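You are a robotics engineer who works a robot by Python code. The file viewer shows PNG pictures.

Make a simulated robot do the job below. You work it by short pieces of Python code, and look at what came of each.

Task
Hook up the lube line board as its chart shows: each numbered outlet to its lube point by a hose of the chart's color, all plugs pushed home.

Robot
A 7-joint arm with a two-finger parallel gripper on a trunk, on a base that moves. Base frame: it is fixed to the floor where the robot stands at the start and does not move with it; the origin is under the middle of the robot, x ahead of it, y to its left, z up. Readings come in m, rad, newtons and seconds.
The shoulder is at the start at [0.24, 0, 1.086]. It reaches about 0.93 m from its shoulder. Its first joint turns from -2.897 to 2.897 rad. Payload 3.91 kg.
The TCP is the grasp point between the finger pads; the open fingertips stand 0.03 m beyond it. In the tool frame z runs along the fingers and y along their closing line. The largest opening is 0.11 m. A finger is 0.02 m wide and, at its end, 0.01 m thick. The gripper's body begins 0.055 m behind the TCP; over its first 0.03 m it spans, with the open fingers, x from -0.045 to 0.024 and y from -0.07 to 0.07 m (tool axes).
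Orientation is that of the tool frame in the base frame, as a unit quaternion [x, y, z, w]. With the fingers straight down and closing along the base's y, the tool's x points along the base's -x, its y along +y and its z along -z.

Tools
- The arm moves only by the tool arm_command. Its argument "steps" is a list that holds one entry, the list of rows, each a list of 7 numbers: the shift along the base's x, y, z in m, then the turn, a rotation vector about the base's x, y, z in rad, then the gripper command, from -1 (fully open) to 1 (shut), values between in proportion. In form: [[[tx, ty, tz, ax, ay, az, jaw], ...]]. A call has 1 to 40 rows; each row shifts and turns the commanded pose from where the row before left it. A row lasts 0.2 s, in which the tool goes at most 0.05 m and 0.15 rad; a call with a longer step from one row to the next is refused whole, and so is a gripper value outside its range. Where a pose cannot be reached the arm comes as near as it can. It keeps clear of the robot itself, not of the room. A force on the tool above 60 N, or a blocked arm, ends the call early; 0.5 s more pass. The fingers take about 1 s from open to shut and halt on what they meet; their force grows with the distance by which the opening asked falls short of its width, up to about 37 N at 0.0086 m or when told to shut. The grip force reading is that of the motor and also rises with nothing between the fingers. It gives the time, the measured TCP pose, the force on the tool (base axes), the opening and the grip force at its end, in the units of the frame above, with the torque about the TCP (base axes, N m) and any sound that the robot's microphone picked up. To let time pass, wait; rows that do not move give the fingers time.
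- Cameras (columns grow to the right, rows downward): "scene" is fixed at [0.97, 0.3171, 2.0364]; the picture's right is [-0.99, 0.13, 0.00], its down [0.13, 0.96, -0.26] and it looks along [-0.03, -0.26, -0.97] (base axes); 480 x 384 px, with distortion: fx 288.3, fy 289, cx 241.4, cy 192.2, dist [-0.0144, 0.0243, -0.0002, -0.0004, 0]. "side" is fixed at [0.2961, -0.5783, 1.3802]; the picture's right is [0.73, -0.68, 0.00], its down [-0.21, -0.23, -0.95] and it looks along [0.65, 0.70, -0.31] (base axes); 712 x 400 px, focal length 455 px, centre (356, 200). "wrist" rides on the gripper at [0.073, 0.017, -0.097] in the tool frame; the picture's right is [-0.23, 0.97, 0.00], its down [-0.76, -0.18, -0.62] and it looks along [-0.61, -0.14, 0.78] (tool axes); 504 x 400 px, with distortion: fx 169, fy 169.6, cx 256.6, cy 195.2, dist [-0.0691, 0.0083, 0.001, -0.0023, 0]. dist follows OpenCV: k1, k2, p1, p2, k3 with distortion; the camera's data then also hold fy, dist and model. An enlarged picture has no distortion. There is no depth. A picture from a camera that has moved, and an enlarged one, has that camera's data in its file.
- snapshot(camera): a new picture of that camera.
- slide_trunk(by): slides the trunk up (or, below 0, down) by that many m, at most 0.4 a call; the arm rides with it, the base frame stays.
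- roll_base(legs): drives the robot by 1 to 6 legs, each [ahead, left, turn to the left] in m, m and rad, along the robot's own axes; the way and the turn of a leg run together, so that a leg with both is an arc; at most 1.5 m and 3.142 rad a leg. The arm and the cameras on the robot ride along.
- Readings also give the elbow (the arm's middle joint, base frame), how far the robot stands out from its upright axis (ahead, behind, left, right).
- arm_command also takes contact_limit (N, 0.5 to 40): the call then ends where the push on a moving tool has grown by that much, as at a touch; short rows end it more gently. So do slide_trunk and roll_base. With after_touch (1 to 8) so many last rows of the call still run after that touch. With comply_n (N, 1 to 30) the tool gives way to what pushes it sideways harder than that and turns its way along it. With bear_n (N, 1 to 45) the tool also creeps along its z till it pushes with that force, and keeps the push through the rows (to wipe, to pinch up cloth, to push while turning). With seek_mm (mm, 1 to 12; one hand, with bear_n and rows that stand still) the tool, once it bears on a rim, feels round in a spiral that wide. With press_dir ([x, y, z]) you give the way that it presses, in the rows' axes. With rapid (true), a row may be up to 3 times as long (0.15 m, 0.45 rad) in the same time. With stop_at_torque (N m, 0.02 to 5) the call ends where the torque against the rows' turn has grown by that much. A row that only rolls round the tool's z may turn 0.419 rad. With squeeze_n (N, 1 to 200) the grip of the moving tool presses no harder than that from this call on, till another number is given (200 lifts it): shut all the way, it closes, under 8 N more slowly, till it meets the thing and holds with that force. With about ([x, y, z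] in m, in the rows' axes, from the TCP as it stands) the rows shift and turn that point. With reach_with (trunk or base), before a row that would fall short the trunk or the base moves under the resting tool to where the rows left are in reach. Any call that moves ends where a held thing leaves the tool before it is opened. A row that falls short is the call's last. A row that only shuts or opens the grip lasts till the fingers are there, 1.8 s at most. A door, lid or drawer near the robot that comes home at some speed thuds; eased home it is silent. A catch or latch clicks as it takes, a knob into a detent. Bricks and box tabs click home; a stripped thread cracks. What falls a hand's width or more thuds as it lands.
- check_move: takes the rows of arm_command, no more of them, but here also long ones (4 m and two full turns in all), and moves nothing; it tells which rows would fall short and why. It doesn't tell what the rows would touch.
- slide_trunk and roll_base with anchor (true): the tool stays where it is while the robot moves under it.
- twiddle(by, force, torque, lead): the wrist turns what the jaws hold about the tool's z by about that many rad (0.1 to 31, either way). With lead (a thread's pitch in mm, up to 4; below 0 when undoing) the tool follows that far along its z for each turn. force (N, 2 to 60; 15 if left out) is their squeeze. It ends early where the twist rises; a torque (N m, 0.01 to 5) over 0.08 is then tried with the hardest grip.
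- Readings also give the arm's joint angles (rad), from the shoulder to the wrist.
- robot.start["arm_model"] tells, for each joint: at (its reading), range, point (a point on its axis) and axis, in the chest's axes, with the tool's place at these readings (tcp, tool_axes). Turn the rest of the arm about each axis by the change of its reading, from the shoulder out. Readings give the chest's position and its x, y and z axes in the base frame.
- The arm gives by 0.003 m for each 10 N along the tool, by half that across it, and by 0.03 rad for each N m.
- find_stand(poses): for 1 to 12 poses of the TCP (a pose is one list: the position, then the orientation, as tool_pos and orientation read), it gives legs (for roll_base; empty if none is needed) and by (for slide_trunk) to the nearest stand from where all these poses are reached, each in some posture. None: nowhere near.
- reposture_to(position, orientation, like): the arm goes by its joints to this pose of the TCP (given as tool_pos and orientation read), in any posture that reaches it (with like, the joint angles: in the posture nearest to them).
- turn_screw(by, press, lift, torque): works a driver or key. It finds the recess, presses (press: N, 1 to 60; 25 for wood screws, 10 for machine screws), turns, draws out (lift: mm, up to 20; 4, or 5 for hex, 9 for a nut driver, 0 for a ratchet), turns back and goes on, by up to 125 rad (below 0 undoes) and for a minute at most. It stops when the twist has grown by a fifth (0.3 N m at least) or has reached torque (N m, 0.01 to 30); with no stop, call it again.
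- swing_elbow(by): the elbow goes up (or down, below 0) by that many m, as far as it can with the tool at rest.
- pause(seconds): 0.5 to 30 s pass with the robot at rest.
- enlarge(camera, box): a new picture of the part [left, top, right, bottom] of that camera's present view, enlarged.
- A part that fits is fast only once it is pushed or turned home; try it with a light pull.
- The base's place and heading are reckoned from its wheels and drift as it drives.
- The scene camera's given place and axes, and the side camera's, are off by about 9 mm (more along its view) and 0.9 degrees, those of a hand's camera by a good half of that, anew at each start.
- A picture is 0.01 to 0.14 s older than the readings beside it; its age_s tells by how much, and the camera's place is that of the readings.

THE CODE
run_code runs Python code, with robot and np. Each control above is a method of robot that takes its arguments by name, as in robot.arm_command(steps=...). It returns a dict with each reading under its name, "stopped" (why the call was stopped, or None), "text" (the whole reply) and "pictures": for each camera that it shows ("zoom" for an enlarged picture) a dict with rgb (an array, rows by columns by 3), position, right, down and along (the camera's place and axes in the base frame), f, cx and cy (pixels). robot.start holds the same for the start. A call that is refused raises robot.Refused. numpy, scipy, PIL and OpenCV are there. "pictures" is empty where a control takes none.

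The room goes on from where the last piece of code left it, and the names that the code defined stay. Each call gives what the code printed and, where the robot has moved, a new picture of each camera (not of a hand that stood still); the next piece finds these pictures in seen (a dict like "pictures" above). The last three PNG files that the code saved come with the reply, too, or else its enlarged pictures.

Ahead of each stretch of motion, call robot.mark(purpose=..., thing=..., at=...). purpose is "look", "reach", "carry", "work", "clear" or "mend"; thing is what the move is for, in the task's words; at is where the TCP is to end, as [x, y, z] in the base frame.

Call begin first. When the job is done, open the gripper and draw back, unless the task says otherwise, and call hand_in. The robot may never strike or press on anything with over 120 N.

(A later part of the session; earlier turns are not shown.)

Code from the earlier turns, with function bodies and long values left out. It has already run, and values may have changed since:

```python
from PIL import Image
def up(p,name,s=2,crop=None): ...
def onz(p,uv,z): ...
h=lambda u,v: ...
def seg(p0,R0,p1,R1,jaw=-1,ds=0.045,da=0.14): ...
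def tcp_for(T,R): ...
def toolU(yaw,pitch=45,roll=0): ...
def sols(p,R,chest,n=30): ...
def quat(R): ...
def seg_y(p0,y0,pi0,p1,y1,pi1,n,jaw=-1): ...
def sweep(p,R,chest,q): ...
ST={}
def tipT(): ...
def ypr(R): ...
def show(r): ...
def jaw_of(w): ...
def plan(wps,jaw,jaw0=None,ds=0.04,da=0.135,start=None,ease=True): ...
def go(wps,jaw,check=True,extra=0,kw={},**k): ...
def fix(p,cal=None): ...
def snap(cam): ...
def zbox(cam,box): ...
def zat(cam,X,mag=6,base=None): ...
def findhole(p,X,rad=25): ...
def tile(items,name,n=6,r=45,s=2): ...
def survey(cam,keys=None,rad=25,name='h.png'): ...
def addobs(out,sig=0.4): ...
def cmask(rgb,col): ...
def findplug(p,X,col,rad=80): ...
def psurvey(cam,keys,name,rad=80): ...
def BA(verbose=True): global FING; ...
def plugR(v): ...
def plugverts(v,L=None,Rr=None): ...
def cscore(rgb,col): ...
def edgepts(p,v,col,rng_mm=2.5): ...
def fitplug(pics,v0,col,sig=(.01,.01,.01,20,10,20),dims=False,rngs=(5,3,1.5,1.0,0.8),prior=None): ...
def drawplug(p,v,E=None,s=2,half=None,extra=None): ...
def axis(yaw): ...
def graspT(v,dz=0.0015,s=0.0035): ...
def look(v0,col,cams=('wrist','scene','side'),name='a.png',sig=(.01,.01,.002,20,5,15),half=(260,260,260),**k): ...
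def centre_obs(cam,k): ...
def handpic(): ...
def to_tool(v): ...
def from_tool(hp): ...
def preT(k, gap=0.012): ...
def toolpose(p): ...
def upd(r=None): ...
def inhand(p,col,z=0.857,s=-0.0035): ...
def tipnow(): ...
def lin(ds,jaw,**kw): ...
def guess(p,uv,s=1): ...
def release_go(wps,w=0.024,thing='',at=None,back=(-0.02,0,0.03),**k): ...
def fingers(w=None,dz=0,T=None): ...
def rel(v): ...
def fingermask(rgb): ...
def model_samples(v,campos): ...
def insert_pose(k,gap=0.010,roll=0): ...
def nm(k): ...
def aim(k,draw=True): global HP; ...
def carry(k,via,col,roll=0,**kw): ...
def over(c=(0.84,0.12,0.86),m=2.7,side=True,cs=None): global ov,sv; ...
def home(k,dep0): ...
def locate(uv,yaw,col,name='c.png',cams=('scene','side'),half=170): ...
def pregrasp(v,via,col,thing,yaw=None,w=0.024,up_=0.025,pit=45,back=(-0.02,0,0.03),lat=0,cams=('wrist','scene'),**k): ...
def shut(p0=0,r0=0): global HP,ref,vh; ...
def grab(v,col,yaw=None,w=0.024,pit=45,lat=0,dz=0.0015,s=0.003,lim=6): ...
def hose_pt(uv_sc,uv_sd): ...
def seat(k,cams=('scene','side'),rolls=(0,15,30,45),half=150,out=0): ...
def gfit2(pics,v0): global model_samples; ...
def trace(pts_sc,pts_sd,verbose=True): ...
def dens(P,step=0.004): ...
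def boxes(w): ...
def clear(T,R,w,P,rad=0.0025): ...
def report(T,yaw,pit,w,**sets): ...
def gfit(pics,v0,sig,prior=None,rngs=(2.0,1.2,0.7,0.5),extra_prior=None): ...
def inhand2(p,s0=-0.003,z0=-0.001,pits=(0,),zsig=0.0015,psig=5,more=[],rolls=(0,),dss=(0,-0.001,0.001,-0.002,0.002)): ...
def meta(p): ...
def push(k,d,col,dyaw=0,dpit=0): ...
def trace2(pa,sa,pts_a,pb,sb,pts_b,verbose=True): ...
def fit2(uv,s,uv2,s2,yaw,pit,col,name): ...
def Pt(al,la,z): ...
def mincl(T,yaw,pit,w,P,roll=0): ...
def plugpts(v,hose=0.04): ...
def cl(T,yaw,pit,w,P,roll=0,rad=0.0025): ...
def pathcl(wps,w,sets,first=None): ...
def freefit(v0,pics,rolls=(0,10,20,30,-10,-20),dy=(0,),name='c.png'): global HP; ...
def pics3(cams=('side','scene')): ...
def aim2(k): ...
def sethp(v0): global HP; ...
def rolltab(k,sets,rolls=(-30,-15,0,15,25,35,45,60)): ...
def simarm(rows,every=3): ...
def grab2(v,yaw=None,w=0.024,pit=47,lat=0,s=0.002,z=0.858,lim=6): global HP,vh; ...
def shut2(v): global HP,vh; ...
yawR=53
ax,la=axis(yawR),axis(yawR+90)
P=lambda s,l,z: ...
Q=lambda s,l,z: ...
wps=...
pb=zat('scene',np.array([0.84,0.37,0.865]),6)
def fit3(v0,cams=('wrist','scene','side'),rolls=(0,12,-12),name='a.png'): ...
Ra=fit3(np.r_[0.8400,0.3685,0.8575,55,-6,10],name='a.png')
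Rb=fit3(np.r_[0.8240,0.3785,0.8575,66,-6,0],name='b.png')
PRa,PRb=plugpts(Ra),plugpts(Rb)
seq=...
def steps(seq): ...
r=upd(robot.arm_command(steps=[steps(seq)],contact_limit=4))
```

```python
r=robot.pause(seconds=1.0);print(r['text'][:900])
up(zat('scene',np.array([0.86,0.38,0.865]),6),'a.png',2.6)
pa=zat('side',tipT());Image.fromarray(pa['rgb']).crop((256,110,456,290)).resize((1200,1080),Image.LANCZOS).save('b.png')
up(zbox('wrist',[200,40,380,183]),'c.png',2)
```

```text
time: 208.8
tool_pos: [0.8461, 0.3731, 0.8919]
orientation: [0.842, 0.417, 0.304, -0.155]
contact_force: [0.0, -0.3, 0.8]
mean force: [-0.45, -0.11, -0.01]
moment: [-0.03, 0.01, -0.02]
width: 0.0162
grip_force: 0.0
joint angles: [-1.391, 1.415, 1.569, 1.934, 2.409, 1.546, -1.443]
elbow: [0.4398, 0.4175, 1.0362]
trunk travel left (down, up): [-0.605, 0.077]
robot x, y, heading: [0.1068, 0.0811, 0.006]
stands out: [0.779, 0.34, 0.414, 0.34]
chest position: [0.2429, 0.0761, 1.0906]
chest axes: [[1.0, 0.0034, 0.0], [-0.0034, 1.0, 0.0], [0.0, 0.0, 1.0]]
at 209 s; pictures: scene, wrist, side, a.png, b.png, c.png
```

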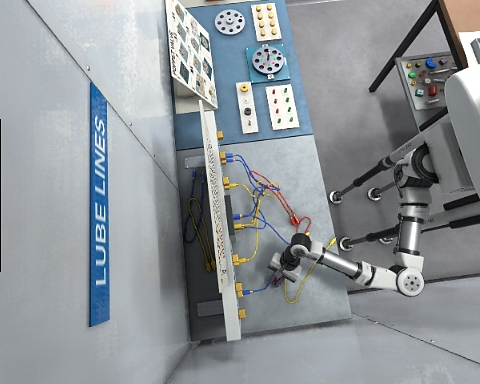

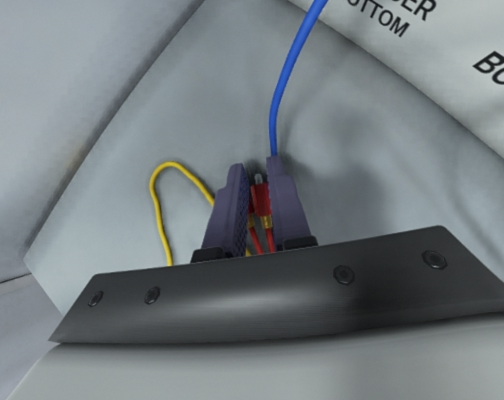

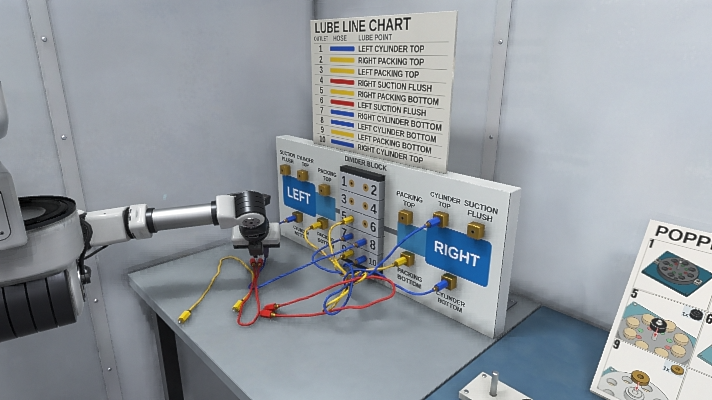

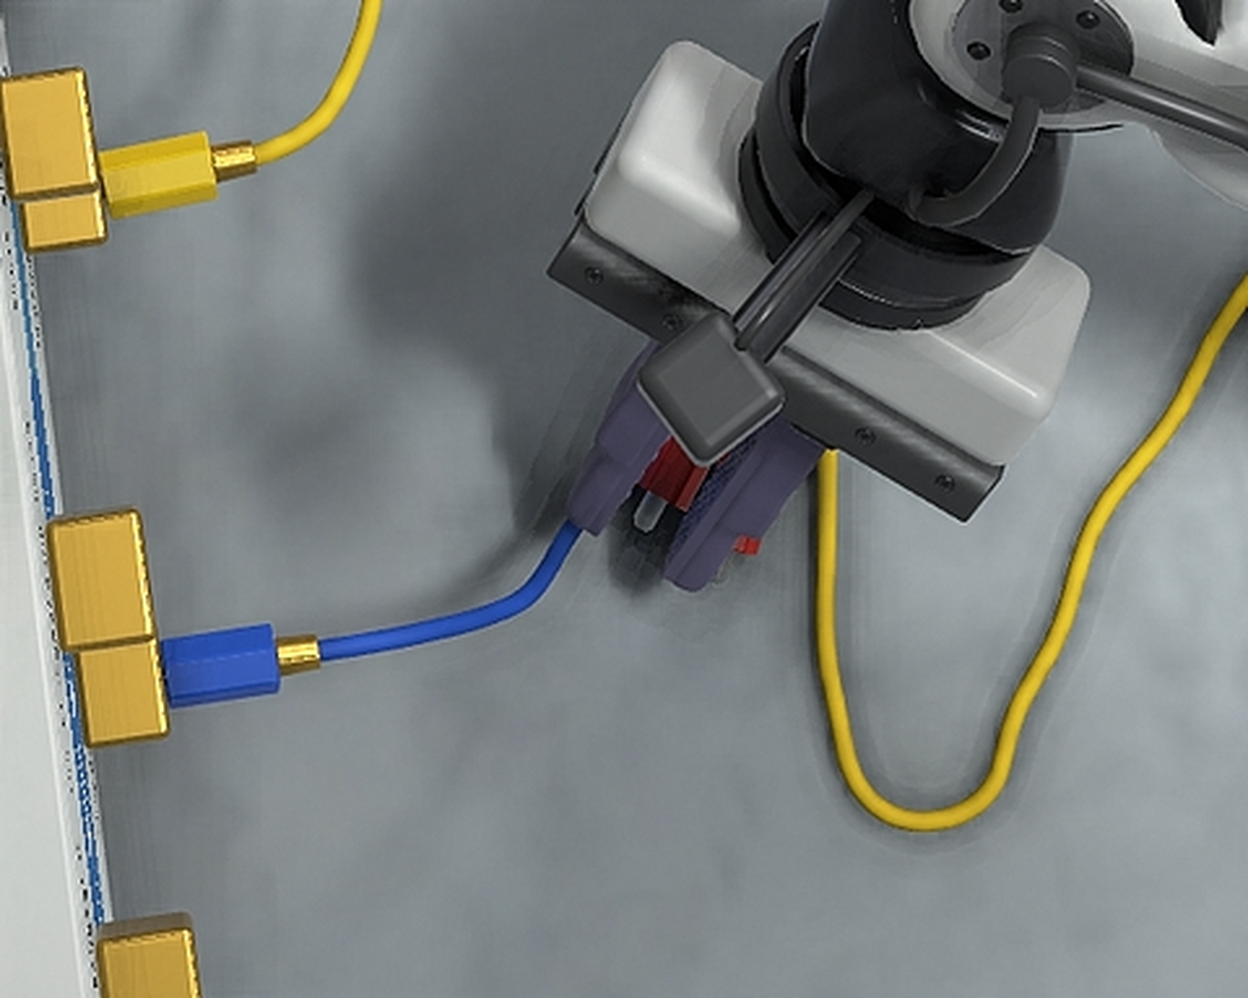

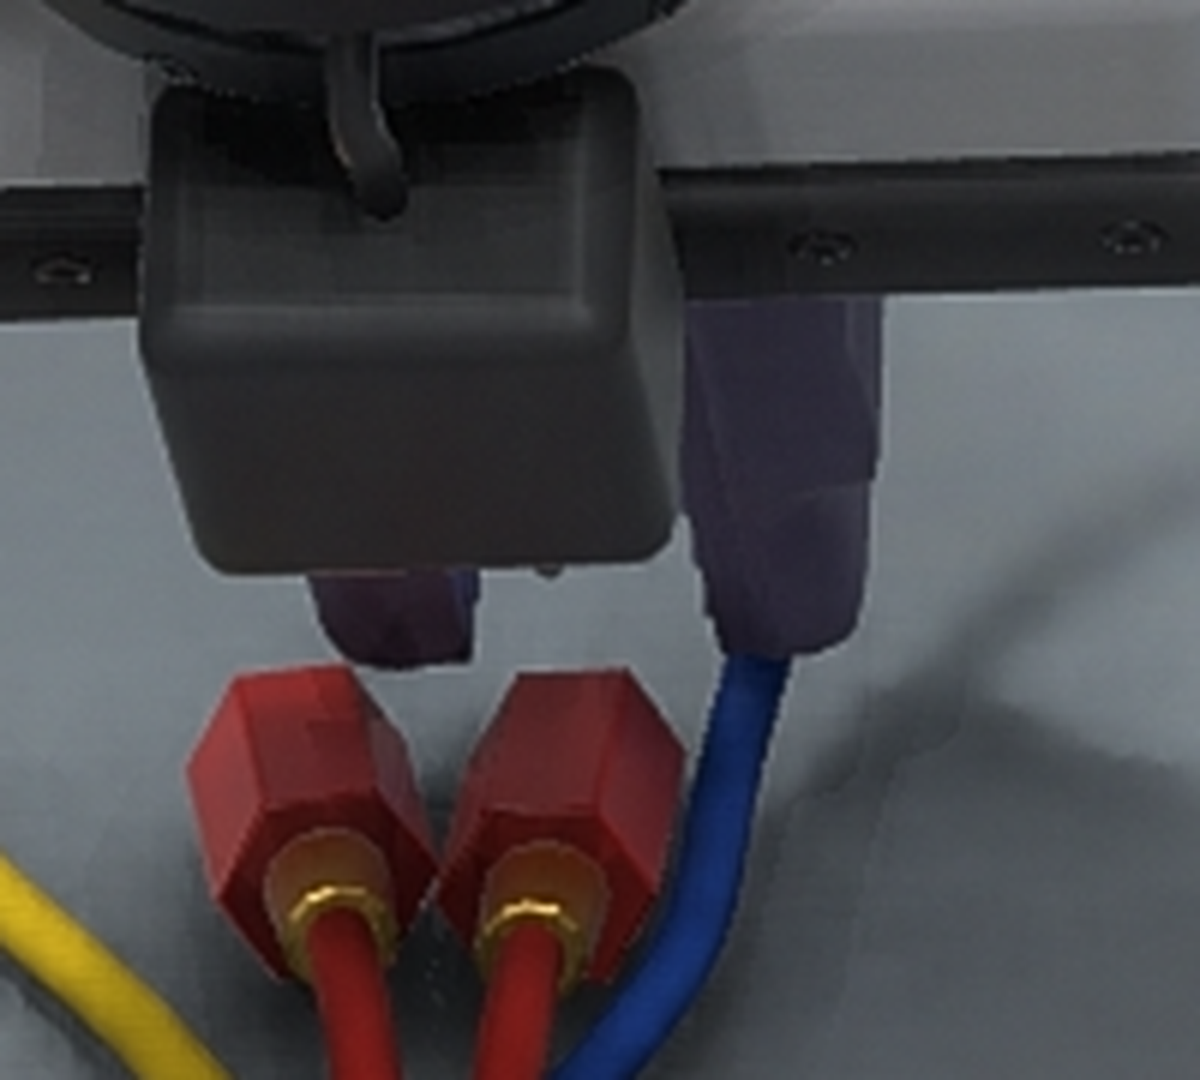

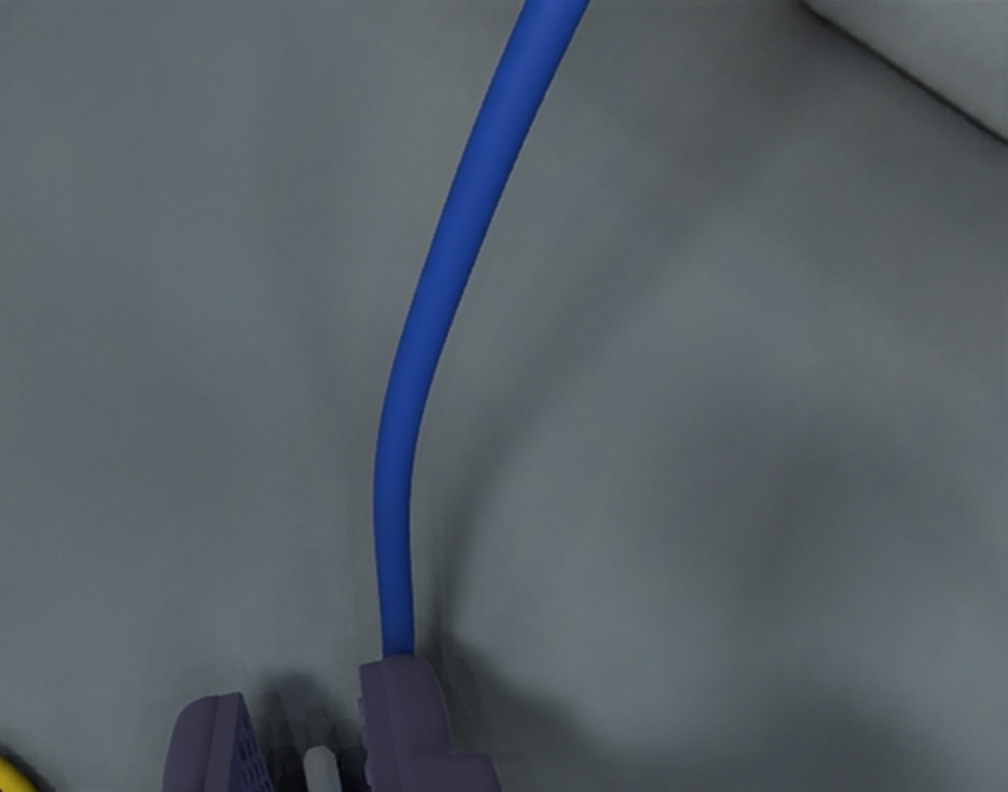

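```python
upd(r)
Ra=fit3(Ra.copy(),name='a.png');Rb=fit3(Rb.copy(),name='b.png');PRa,PRb=plugpts(Ra),plugpts(Rb)
pb=zat('scene',np.array([0.86,0.38,0.865]),6)
YS=dens([onz(fix(pb),(u/2.6,v/2.6),0.8528) for u,v in[(828,452),(826,520),(825,600),(832,680),(850,760)]]+[])
YS=np.vstack([YS,dens([YS[0],YS[0]+(YS[0]-YS[5])*1.5])])
yb=61;ax,la=axis(yb),axis(yb+90);c0=np.r_[Rb[:2],0]
print('Ra in frame',((Ra[:3]-c0)@np.c_[ax,la]*1000).round(1),'T',((tipT()-c0)@np.c_[ax,la]*1000).round(1));print(((YS[::3]-c0)@np.c_[ax,la]*1000).round(0).tolist())
for l in(0.001,0.002,0.003,0.004,0.005):
    T=P(0.027,l,0.8585);print(l,[ (round(1000*float(c[0]),1),c[1]) for c in(cl(T,yb,40,0.016,PRa,rad=0),cl(T,yb,40,0.016,PRb,rad=0),cl(T,yb,40,0.016,YS))])
```

```text
fit [ 0.8409  0.3688  0.8584 53.3933 -1.5259 -1.0705] rel [-25.4   1.3 -10.4] 0.77 155
fit [ 0.8268  0.3782  0.8588 63.4796  1.0329  8.7203] rel [-26.4  18.2 -10.1] 0.71 138
Ra in frame [ -1.4 -16.9] T [ 23.7 -21.7]
[[-13.0, 17.0], [-1.0, 21.0], [10.0, 25.0], [22.0, 29.0], [32.0, 34.0], [43.0, 40.0], [53.0, 46.0], [-20.0, 15.0], [-32.0, 11.0]]
0.001 [(-2.5, 'tipR'), (0.5, 'tipL'), (5.6, 'tipL')]
0.002 [(-1.5, 'tipR'), (0.9, 'tipR'), (4.7, 'tipL')]
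0.003 [(-0.5, 'tipR'), (0.4, 'tipR'), (3.9, 'tipL')]
0.004 [(0.1, 'tipR'), (-0.6, 'tipR'), (3.1, 'tipL')]
0.005 [(1.1, 'tipR'), (-1.4, 'tipR'), (2.1, 'tipL')]
at 209 s; pictures: a.png, b.png
```

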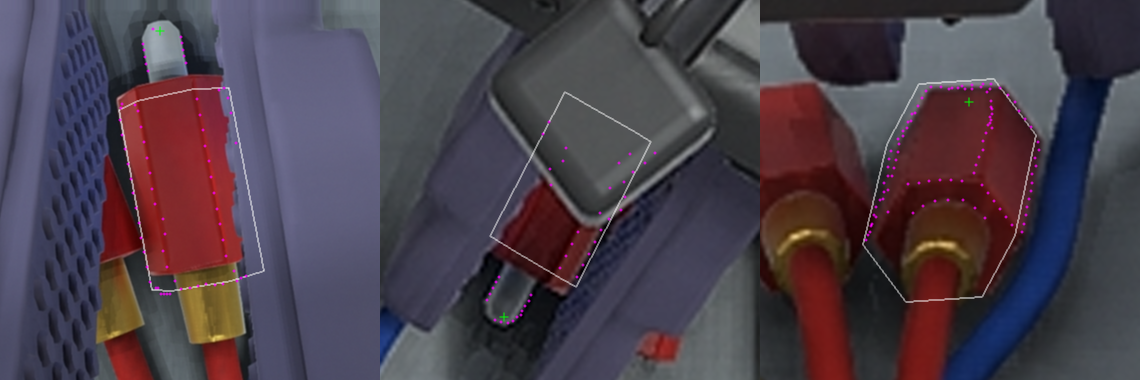

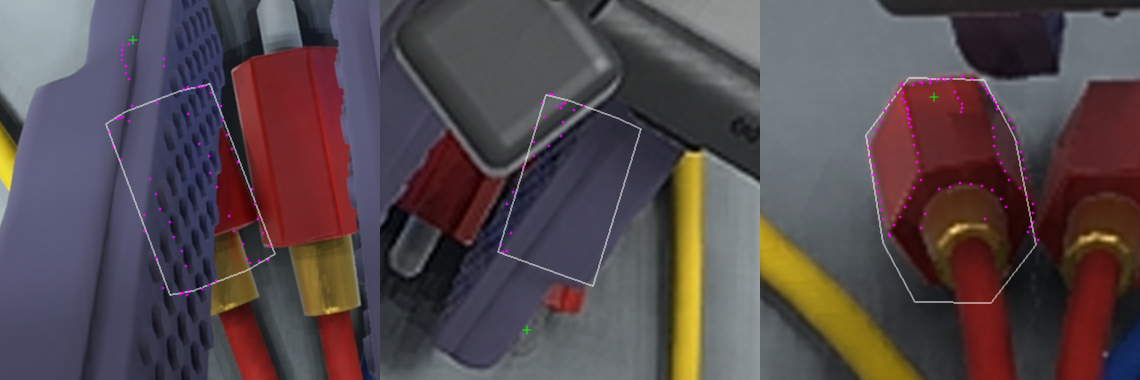

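```python
robot.mark(purpose='reach',thing='red hose plug for outlet 6',at=list(tcp_for(P(0.003,-0.005,0.858),toolU(yb,42))))
r=go([(P(0.024,-0.019,0.883),55,40),(P(0.028,-0.004,0.885),59,40),(P(0.029,0.003,0.876),yb,40)],jaw_of(0.0162),ds=0.012)
Ra=fit3(Ra.copy(),name='a.png');Rb=fit3(Rb.copy(),name='b.png');PRa,PRb=plugpts(Ra),plugpts(Rb)
up(zbox('wrist',[196,125,316,221]),'c.png',1.8)
```

```text
t 209.9 stop None | T [0.8388 0.4038 0.8751] ypr [60.9 39.9 -0.4] F [1.8, 0.3, 1.7] M [0.03, -0.02, -0.02] w 0.0162 gf 0.2
   q [-1.405, 1.414, 1.553, 1.936, 2.41, 1.628, -1.536] elbow [0.4335, 0.4226, 1.0359] chest [0.2429, 0.076, 1.0906] []
fit [  0.8421   0.3705   0.8583  55.7071  -2.217  -20.6078] rel [-27.5 -19.1 -16.8] 0.37 120
fit [ 0.8246  0.378   0.8605 61.3417 -0.9107  0.5178] rel [-29.4  -0.2 -14.6] 0.42 162
at 210 s; pictures: scene, wrist, side, a.png, b.png, c.png
```

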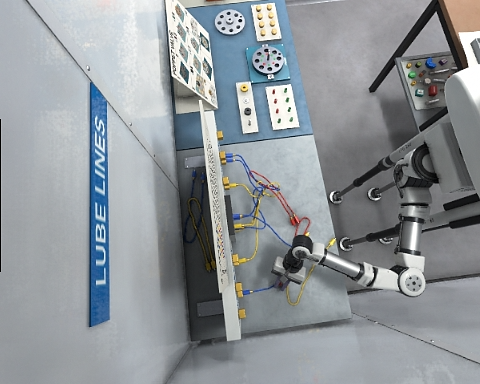

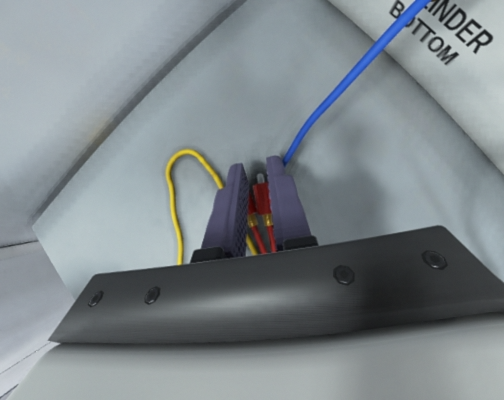

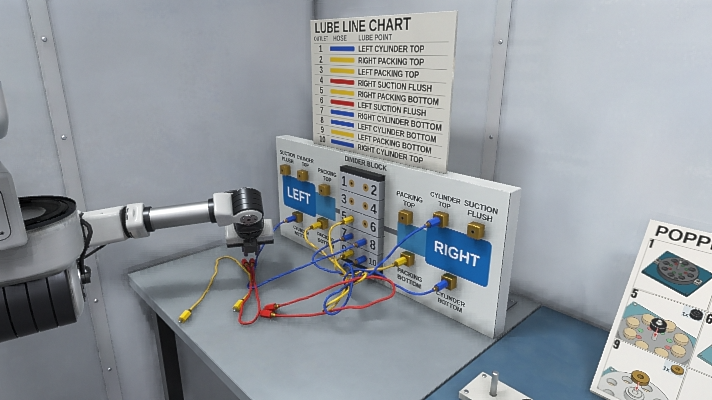

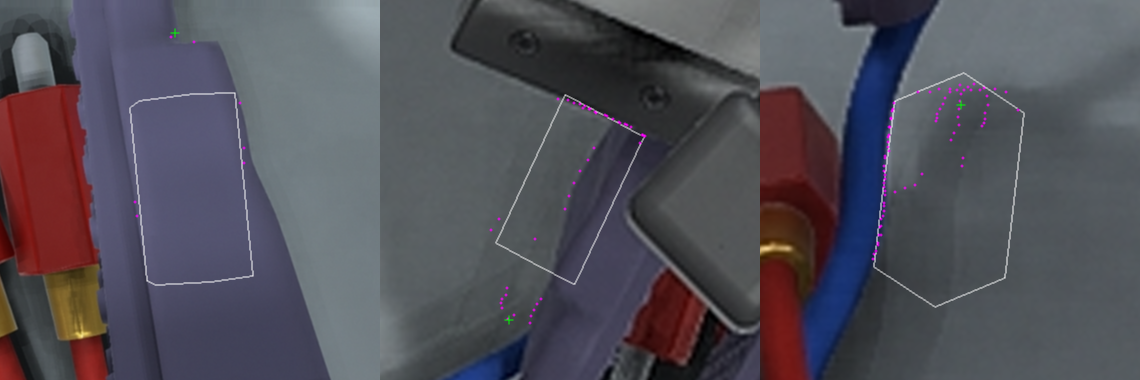

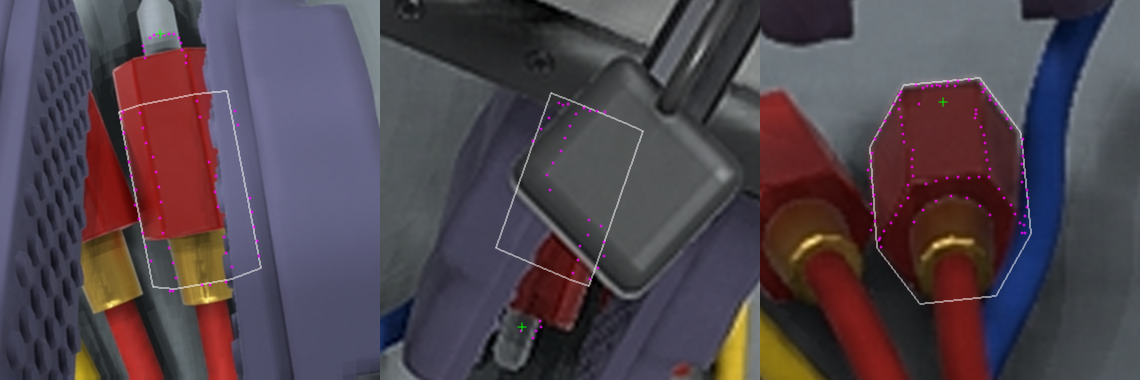

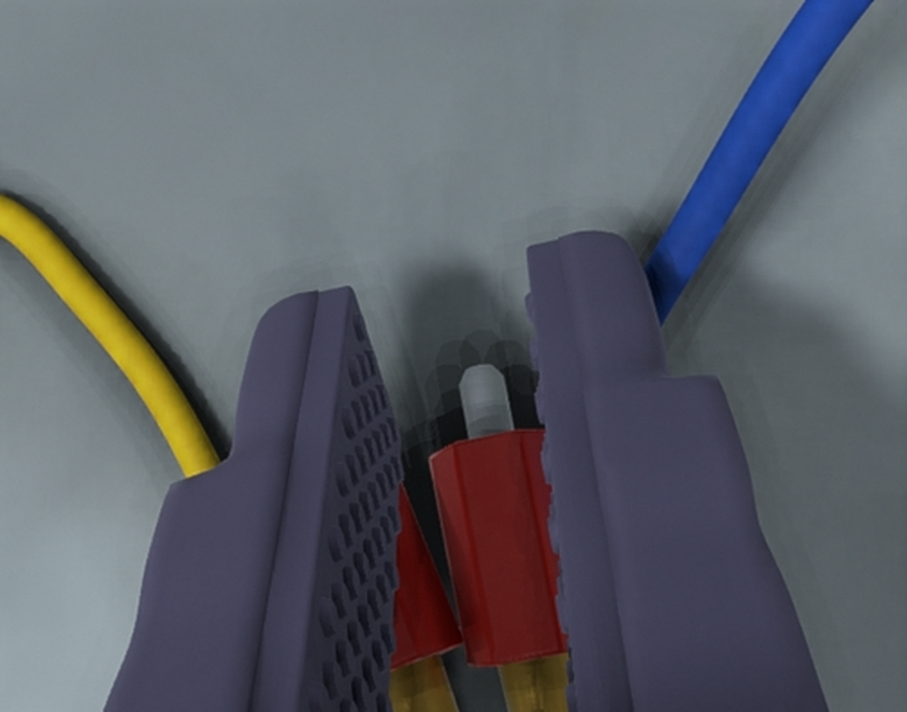

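```python
pa=zat('side',tipT());Image.fromarray(pa['rgb']).crop((236,110,476,310)).resize((1200,1000),Image.LANCZOS).save('b.png')
up(zat('scene',np.array([0.87,0.39,0.865]),6),'a.png',2.6)
vv,im=seat('LCB');Image.fromarray(im).save('c.png')
```

```text
LCB front-hole mm [ 0.6  0.2 -0.6] ypr [-1.3  2.2 -8.2] med 0.46 139
at 210 s; pictures: b.png, a.png, c.png
```

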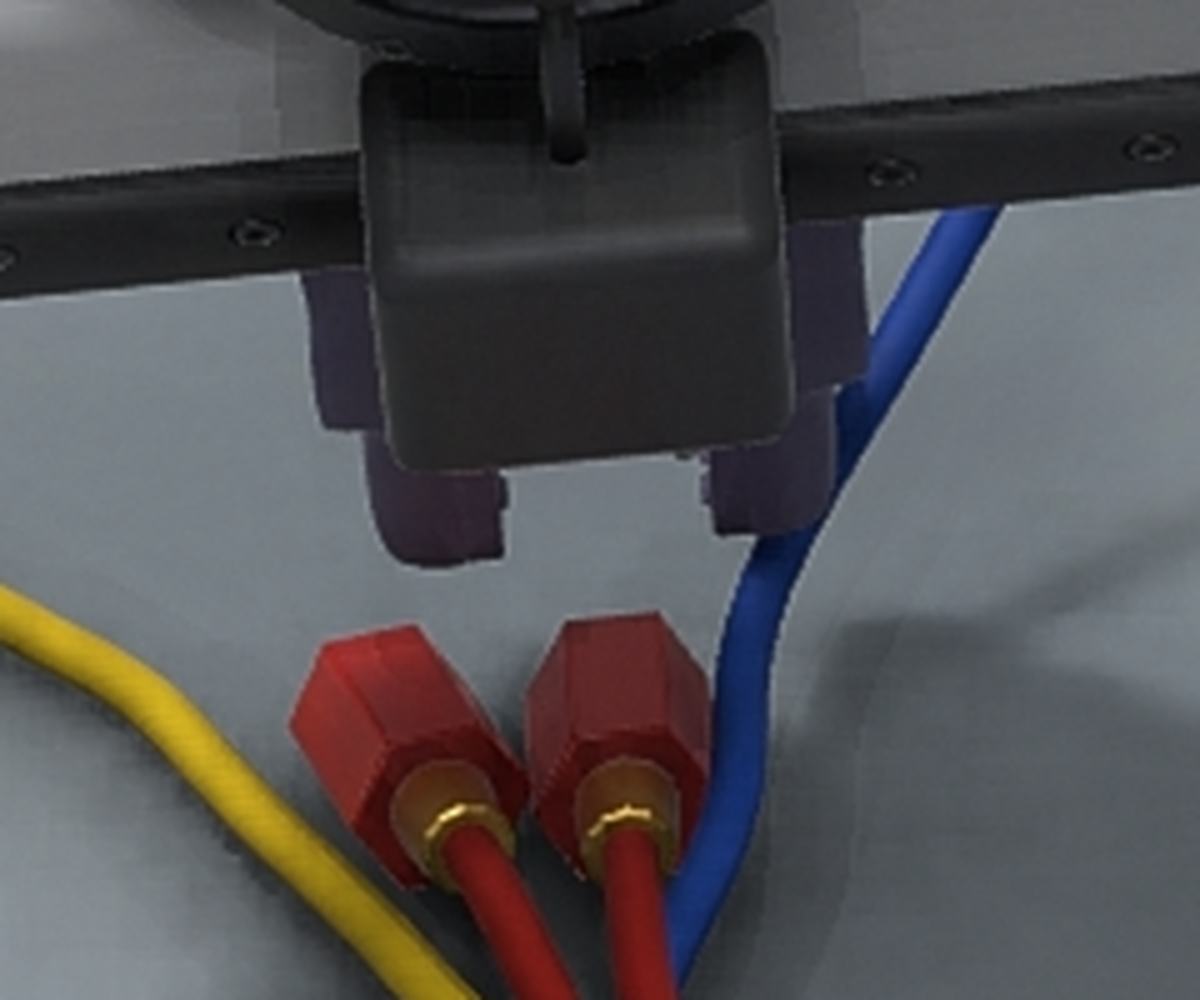

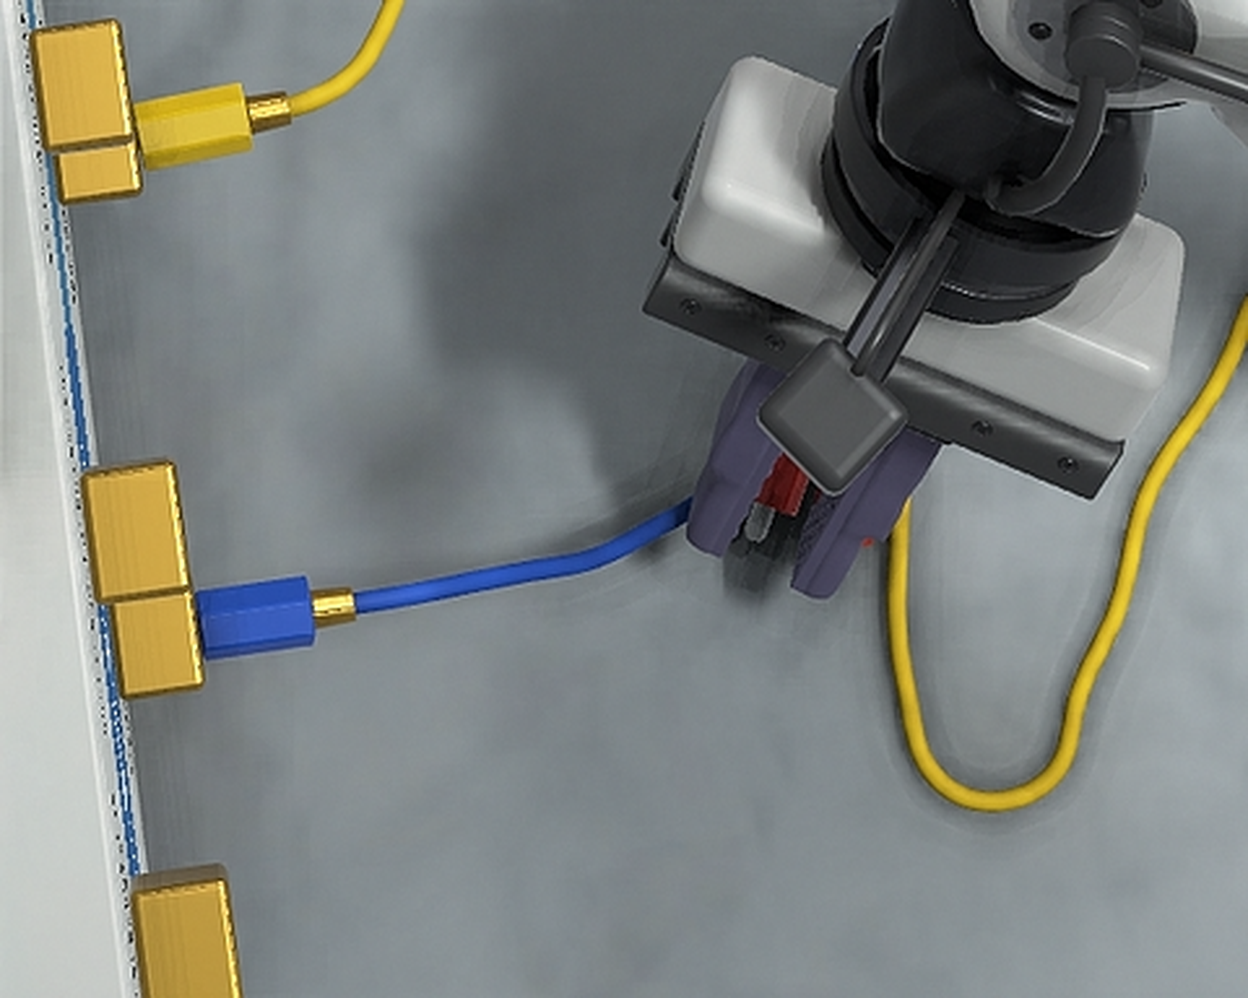

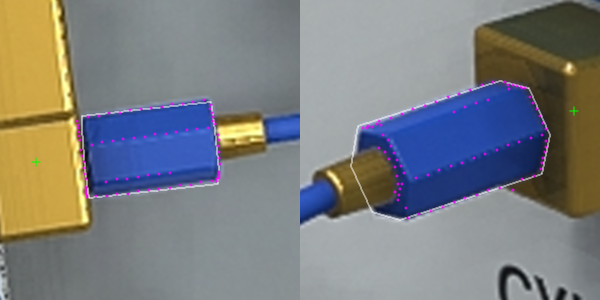

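```python
robot.mark(purpose='mend',thing='free the finger from the blue hose',at=list(ST['p']+[0.008,-0.012,0.03]))
T0=tipT()
r=go([(Q(-0.004,-0.01,0.012),yb,40),(Q(-0.012,-0.012,0.032),yb,40)],jaw_of(0.026),ds=0.012,kw=dict(contact_limit=4))
pa=zat('side',tipT());up(pa,'b.png',2)
pb=zat('scene',np.array([0.86,0.37,0.865]),6);up(pb,'a.png',2.6)
up(zbox('wrist',[186,100,336,219]),'c.png',1.8)
```

```text
t 211.8 stop None | T [0.8409 0.3881 0.907 ] ypr [61.4 39.8  0. ] F [-1.0, 0.4, 0.7] M [-0.02, 0.01, 0.0] w 0.0262 gf 0.2
   q [-1.363, 1.454, 1.494, 1.948, 2.353, 1.705, -1.552] elbow [0.4494, 0.4175, 1.0507] chest [0.2428, 0.0761, 1.0906] []
at 212 s; pictures: scene, wrist, side, b.png, a.png, c.png
```

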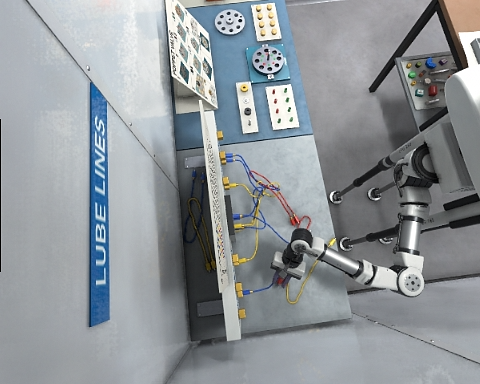

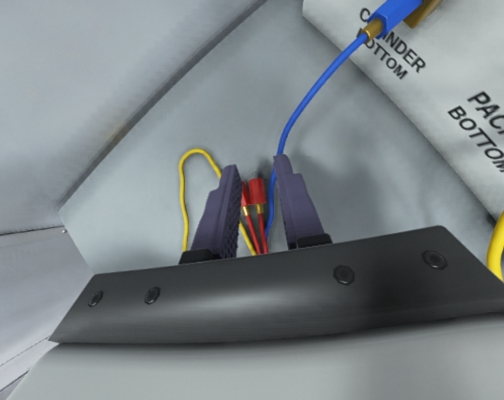

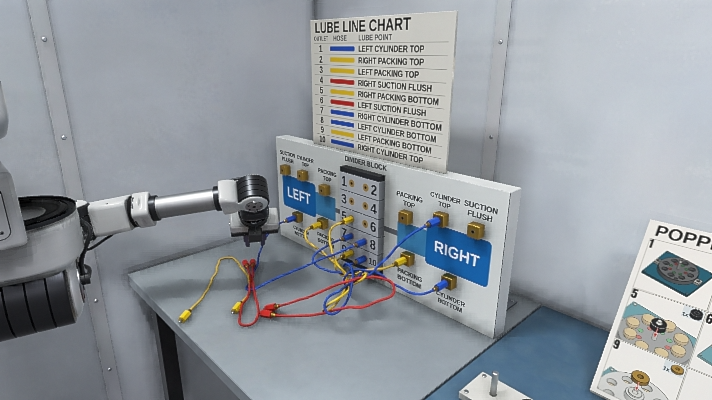

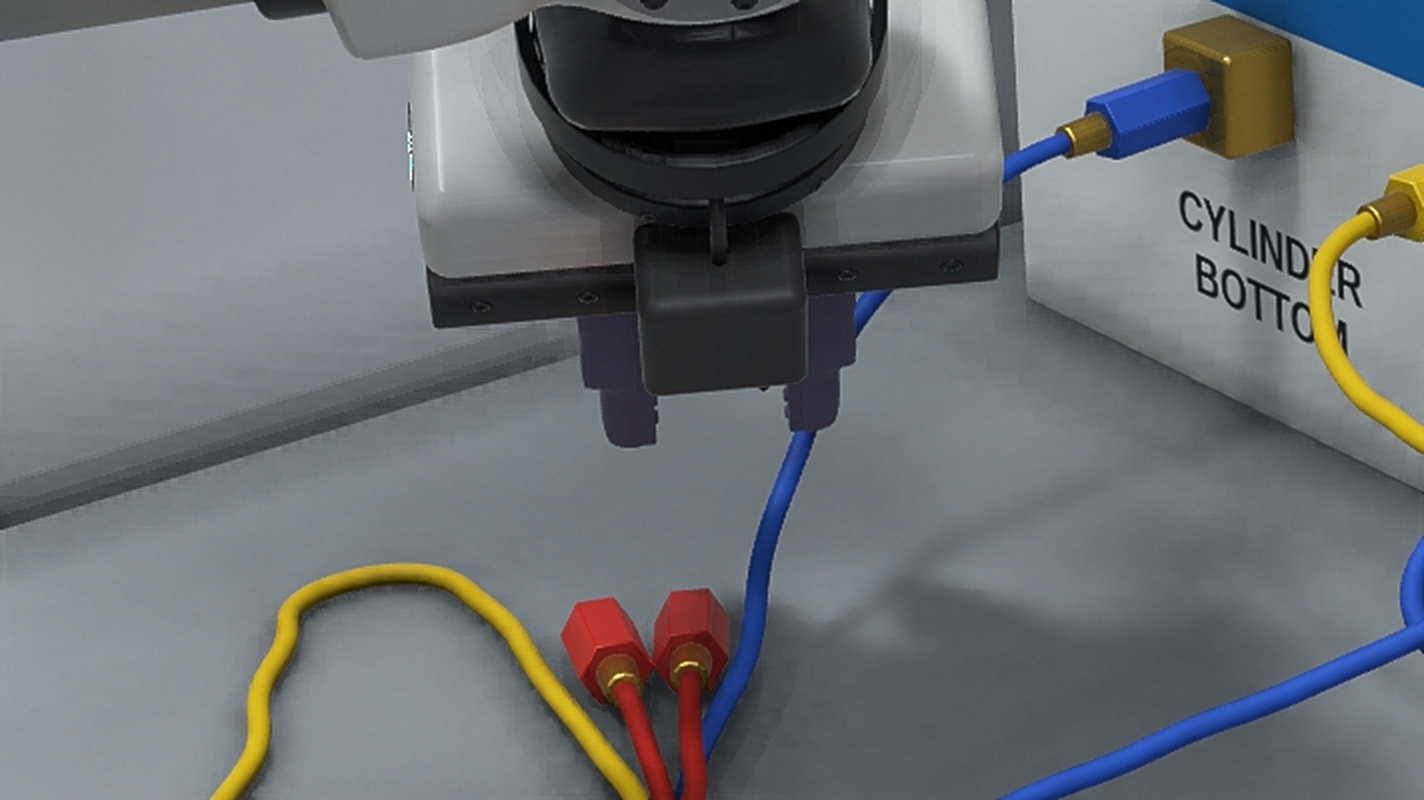

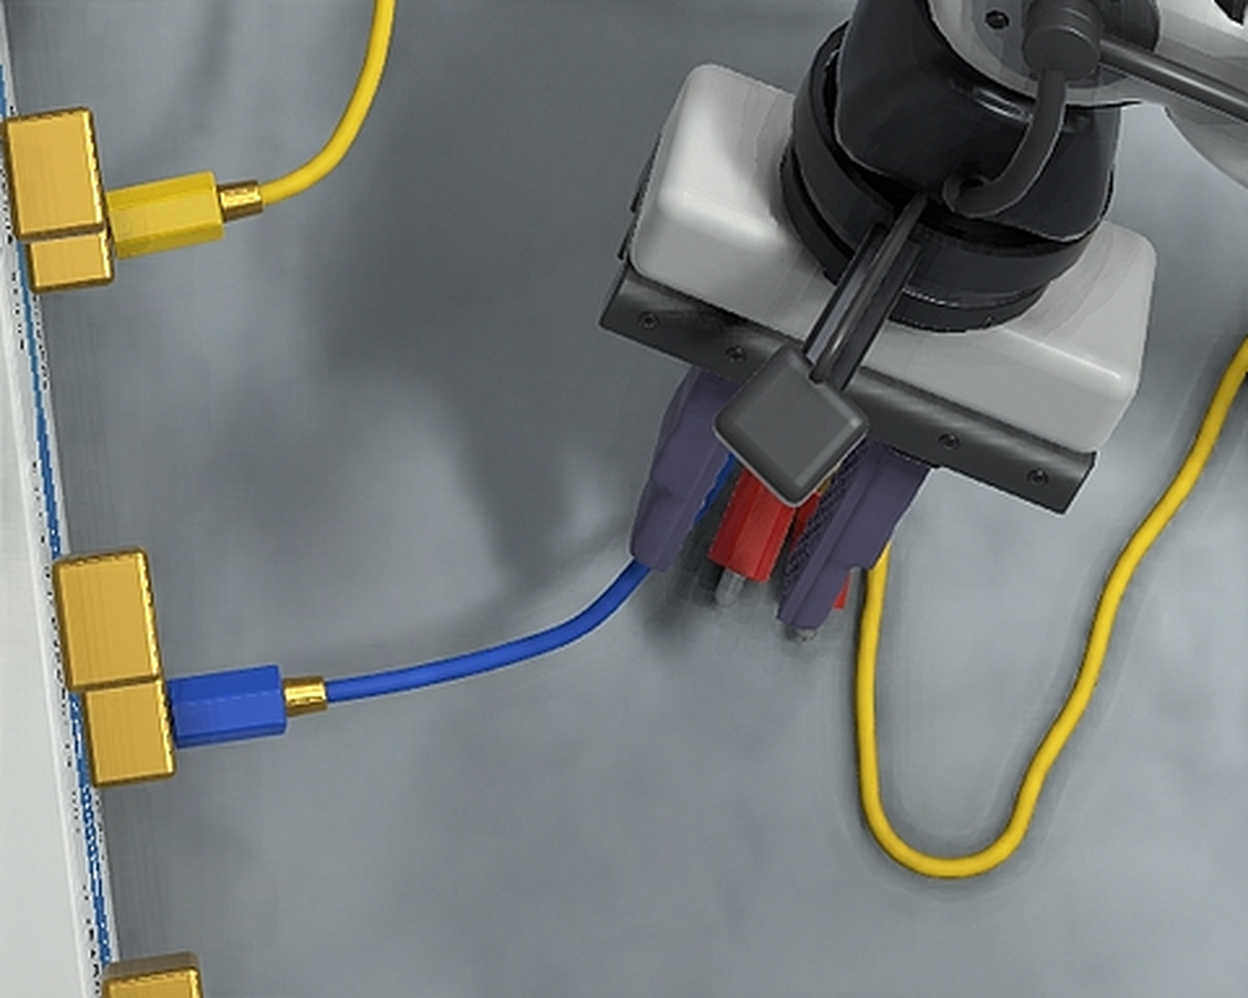

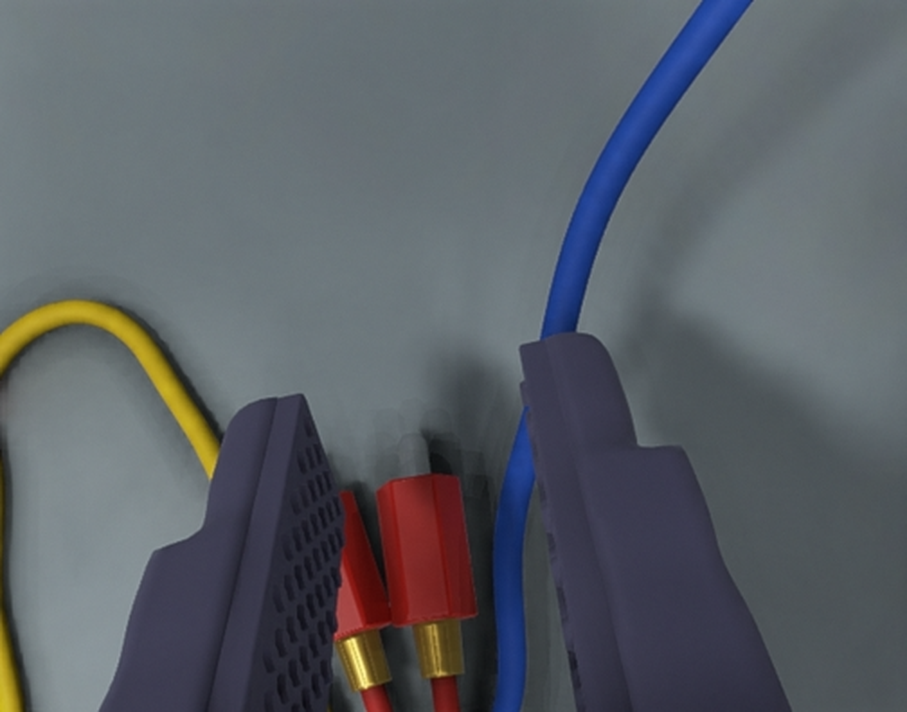

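```python
ga=onz(fix(pb),(752/2.6,525/2.6),0.858)
Ra=fit3(np.r_[ga[:2],0.858,59,-5,0],name='a.png')
gb=Ra[:3]+axis(59+90)*0.0182+axis(59)*-0.001
Rb=fit3(np.r_[gb[:2],0.858,72,-4,0],name='b.png');PRa,PRb=plugpts(Ra),plugpts(Rb)
YS=dens([onz(fix(pb),(u/2.6,v/2.6),0.8528) for u,v in[(880,545),(873,600),(866,680),(866,760),(880,830)]])
YS=np.vstack([YS,dens([YS[0],YS[0]+(YS[0]-YS[5])*1.5])])
yb=round((Ra[3]+Rb[3])/2+2);ax,la=axis(yb),axis(yb+90);c0=np.r_[Rb[:2],0]
print(yb,'Ra in frame',((Ra[:3]-c0)@np.c_[ax,la]*1000).round(1),'T',((tipT()-c0)@np.c_[ax,la]*1000).round(1));print(((YS[::3]-c0)@np.c_[ax,la]*1000).round(0).tolist())
for s in(0.027,0.03):
 for l in(0.001,0.002,0.003,0.004,0.005):
    T=P(s,l,0.859);print(s,l,[ (round(1000*float(c[0]),1),c[1]) for c in(cl(T,yb,40,0.016,PRa,rad=0),cl(T,yb,40,0.016,PRb,rad=0),cl(T,yb,40,0.016,YS))])
```

```text
fit [ 0.8266  0.38    0.8579 58.5448 -3.3887 -6.3288] rel [-14.    8.7 -49.1] 0.65 213
fit [ 0.8108  0.3884  0.8576 72.3122 -1.0409 -0.1798] rel [-14.2  26.6 -49.3] 0.7 155
67 Ra in frame [ -1.6 -17.8] T [ 11.5 -27.8]
[[-4.0, 14.0], [8.0, 15.0], [19.0, 17.0], [31.0, 19.0], [43.0, 22.0], [54.0, 26.0], [-4.0, 14.0], [-16.0, 13.0], [-28.0, 11.0]]
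0.027 0.001 [(-1.7, 'tipR'), (1.2, 'tipR'), (-2.6, 'tipL')]
0.027 0.002 [(-0.9, 'tipR'), (1.2, 'tipR'), (-2.6, 'tipL')]
0.027 0.003 [(0.1, 'tipR'), (1.2, 'tipR'), (-2.6, 'tipL')]
0.027 0.004 [(0.9, 'tipR'), (1.0, 'tipR'), (-2.6, 'tipL')]
0.027 0.005 [(1.7, 'tipR'), (-0.0, 'tipR'), (-2.6, 'tipL')]
0.03 0.001 [(0.6, 'tipR'), (3.5, 'tipR'), (-2.0, 'tipL')]
0.03 0.002 [(0.6, 'tipR'), (3.3, 'tipR'), (-2.0, 'tipL')]
0.03 0.003 [(0.6, 'tipR'), (2.3, 'tipR'), (-2.0, 'tipL')]
0.03 0.004 [(1.2, 'tipR'), (1.3, 'tipR'), (-2.0, 'tipL')]
0.03 0.005 [(2.2, 'tipR'), (0.3, 'tipR'), (-2.0, 'tipL')]
at 212 s; pictures: a.png, b.png
```

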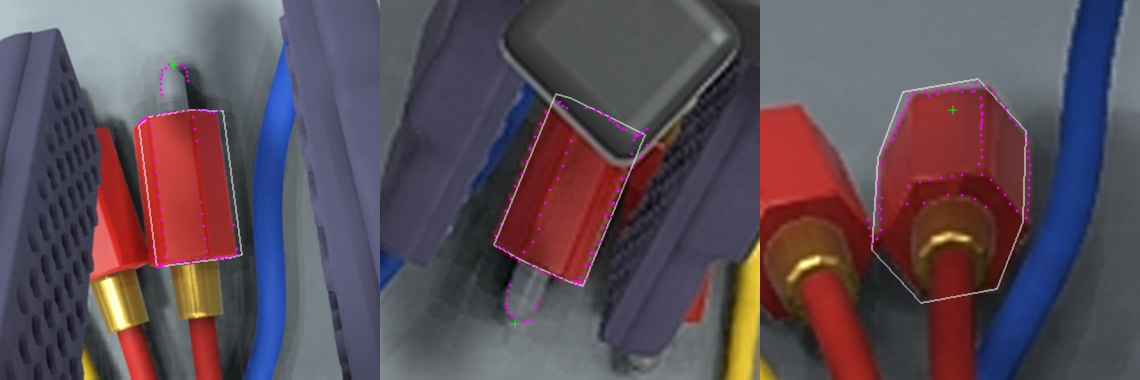

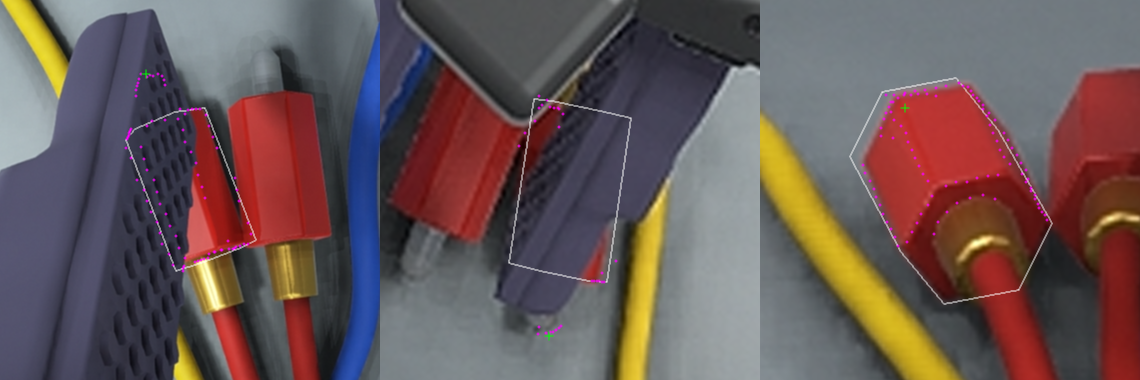

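```python
robot.mark(purpose='reach',thing='red hose plug for outlet 6',at=list(tcp_for(P(0.003,0,0.858),toolU(yb,40))))
wps=[(P(0.03,-0.008,0.897),65,40),(P(0.043,-0.0025,0.875),yb,40),(P(0.043,-0.0025,0.8595),yb,40)]
for T,_,_ in wps: print([ (round(1000*float(c[0]),1),c[1]) for c in(cl(T,yb,40,0.015,PRa,rad=0),cl(T,yb,40,0.015,PRb,rad=0),cl(T,yb,40,0.015,YS))])
r=go(wps,jaw_of(0.015),ds=0.012,kw=dict(contact_limit=4));print(((tipT()-wps[-1][0])@np.c_[ax,la,[0,0,1]]*1000).round(1))
up(zbox('wrist',[196,135,316,231]),'c.png',1.8);up(zat('side',Rb[:3]),'b.png',2)
```

```text
[(28.4, 'tipR'), (27.8, 'tipL'), (36.1, 'tipL')]
[(16.9, 'tipR'), (15.5, 'tipL'), (14.0, 'tipL')]
[(7.0, 'tipR'), (5.9, 'tipL'), (2.5, 'tipL')]
t 215.0 stop None | T [0.8335 0.4269 0.8599] ypr [66.5 40.1  0.2] F [-1.0, 0.2, 0.5] M [0.02, -0.05, -0.03] w 0.0151 gf 0.2
   q [-1.4, 1.4, 1.573, 1.88, 2.435, 1.653, -1.585] elbow [0.4366, 0.4216, 1.0301] chest [0.2429, 0.0761, 1.0906] []
[ 1.3 -3.3  0.4]
at 215 s; pictures: scene, wrist, side, c.png, b.png
```

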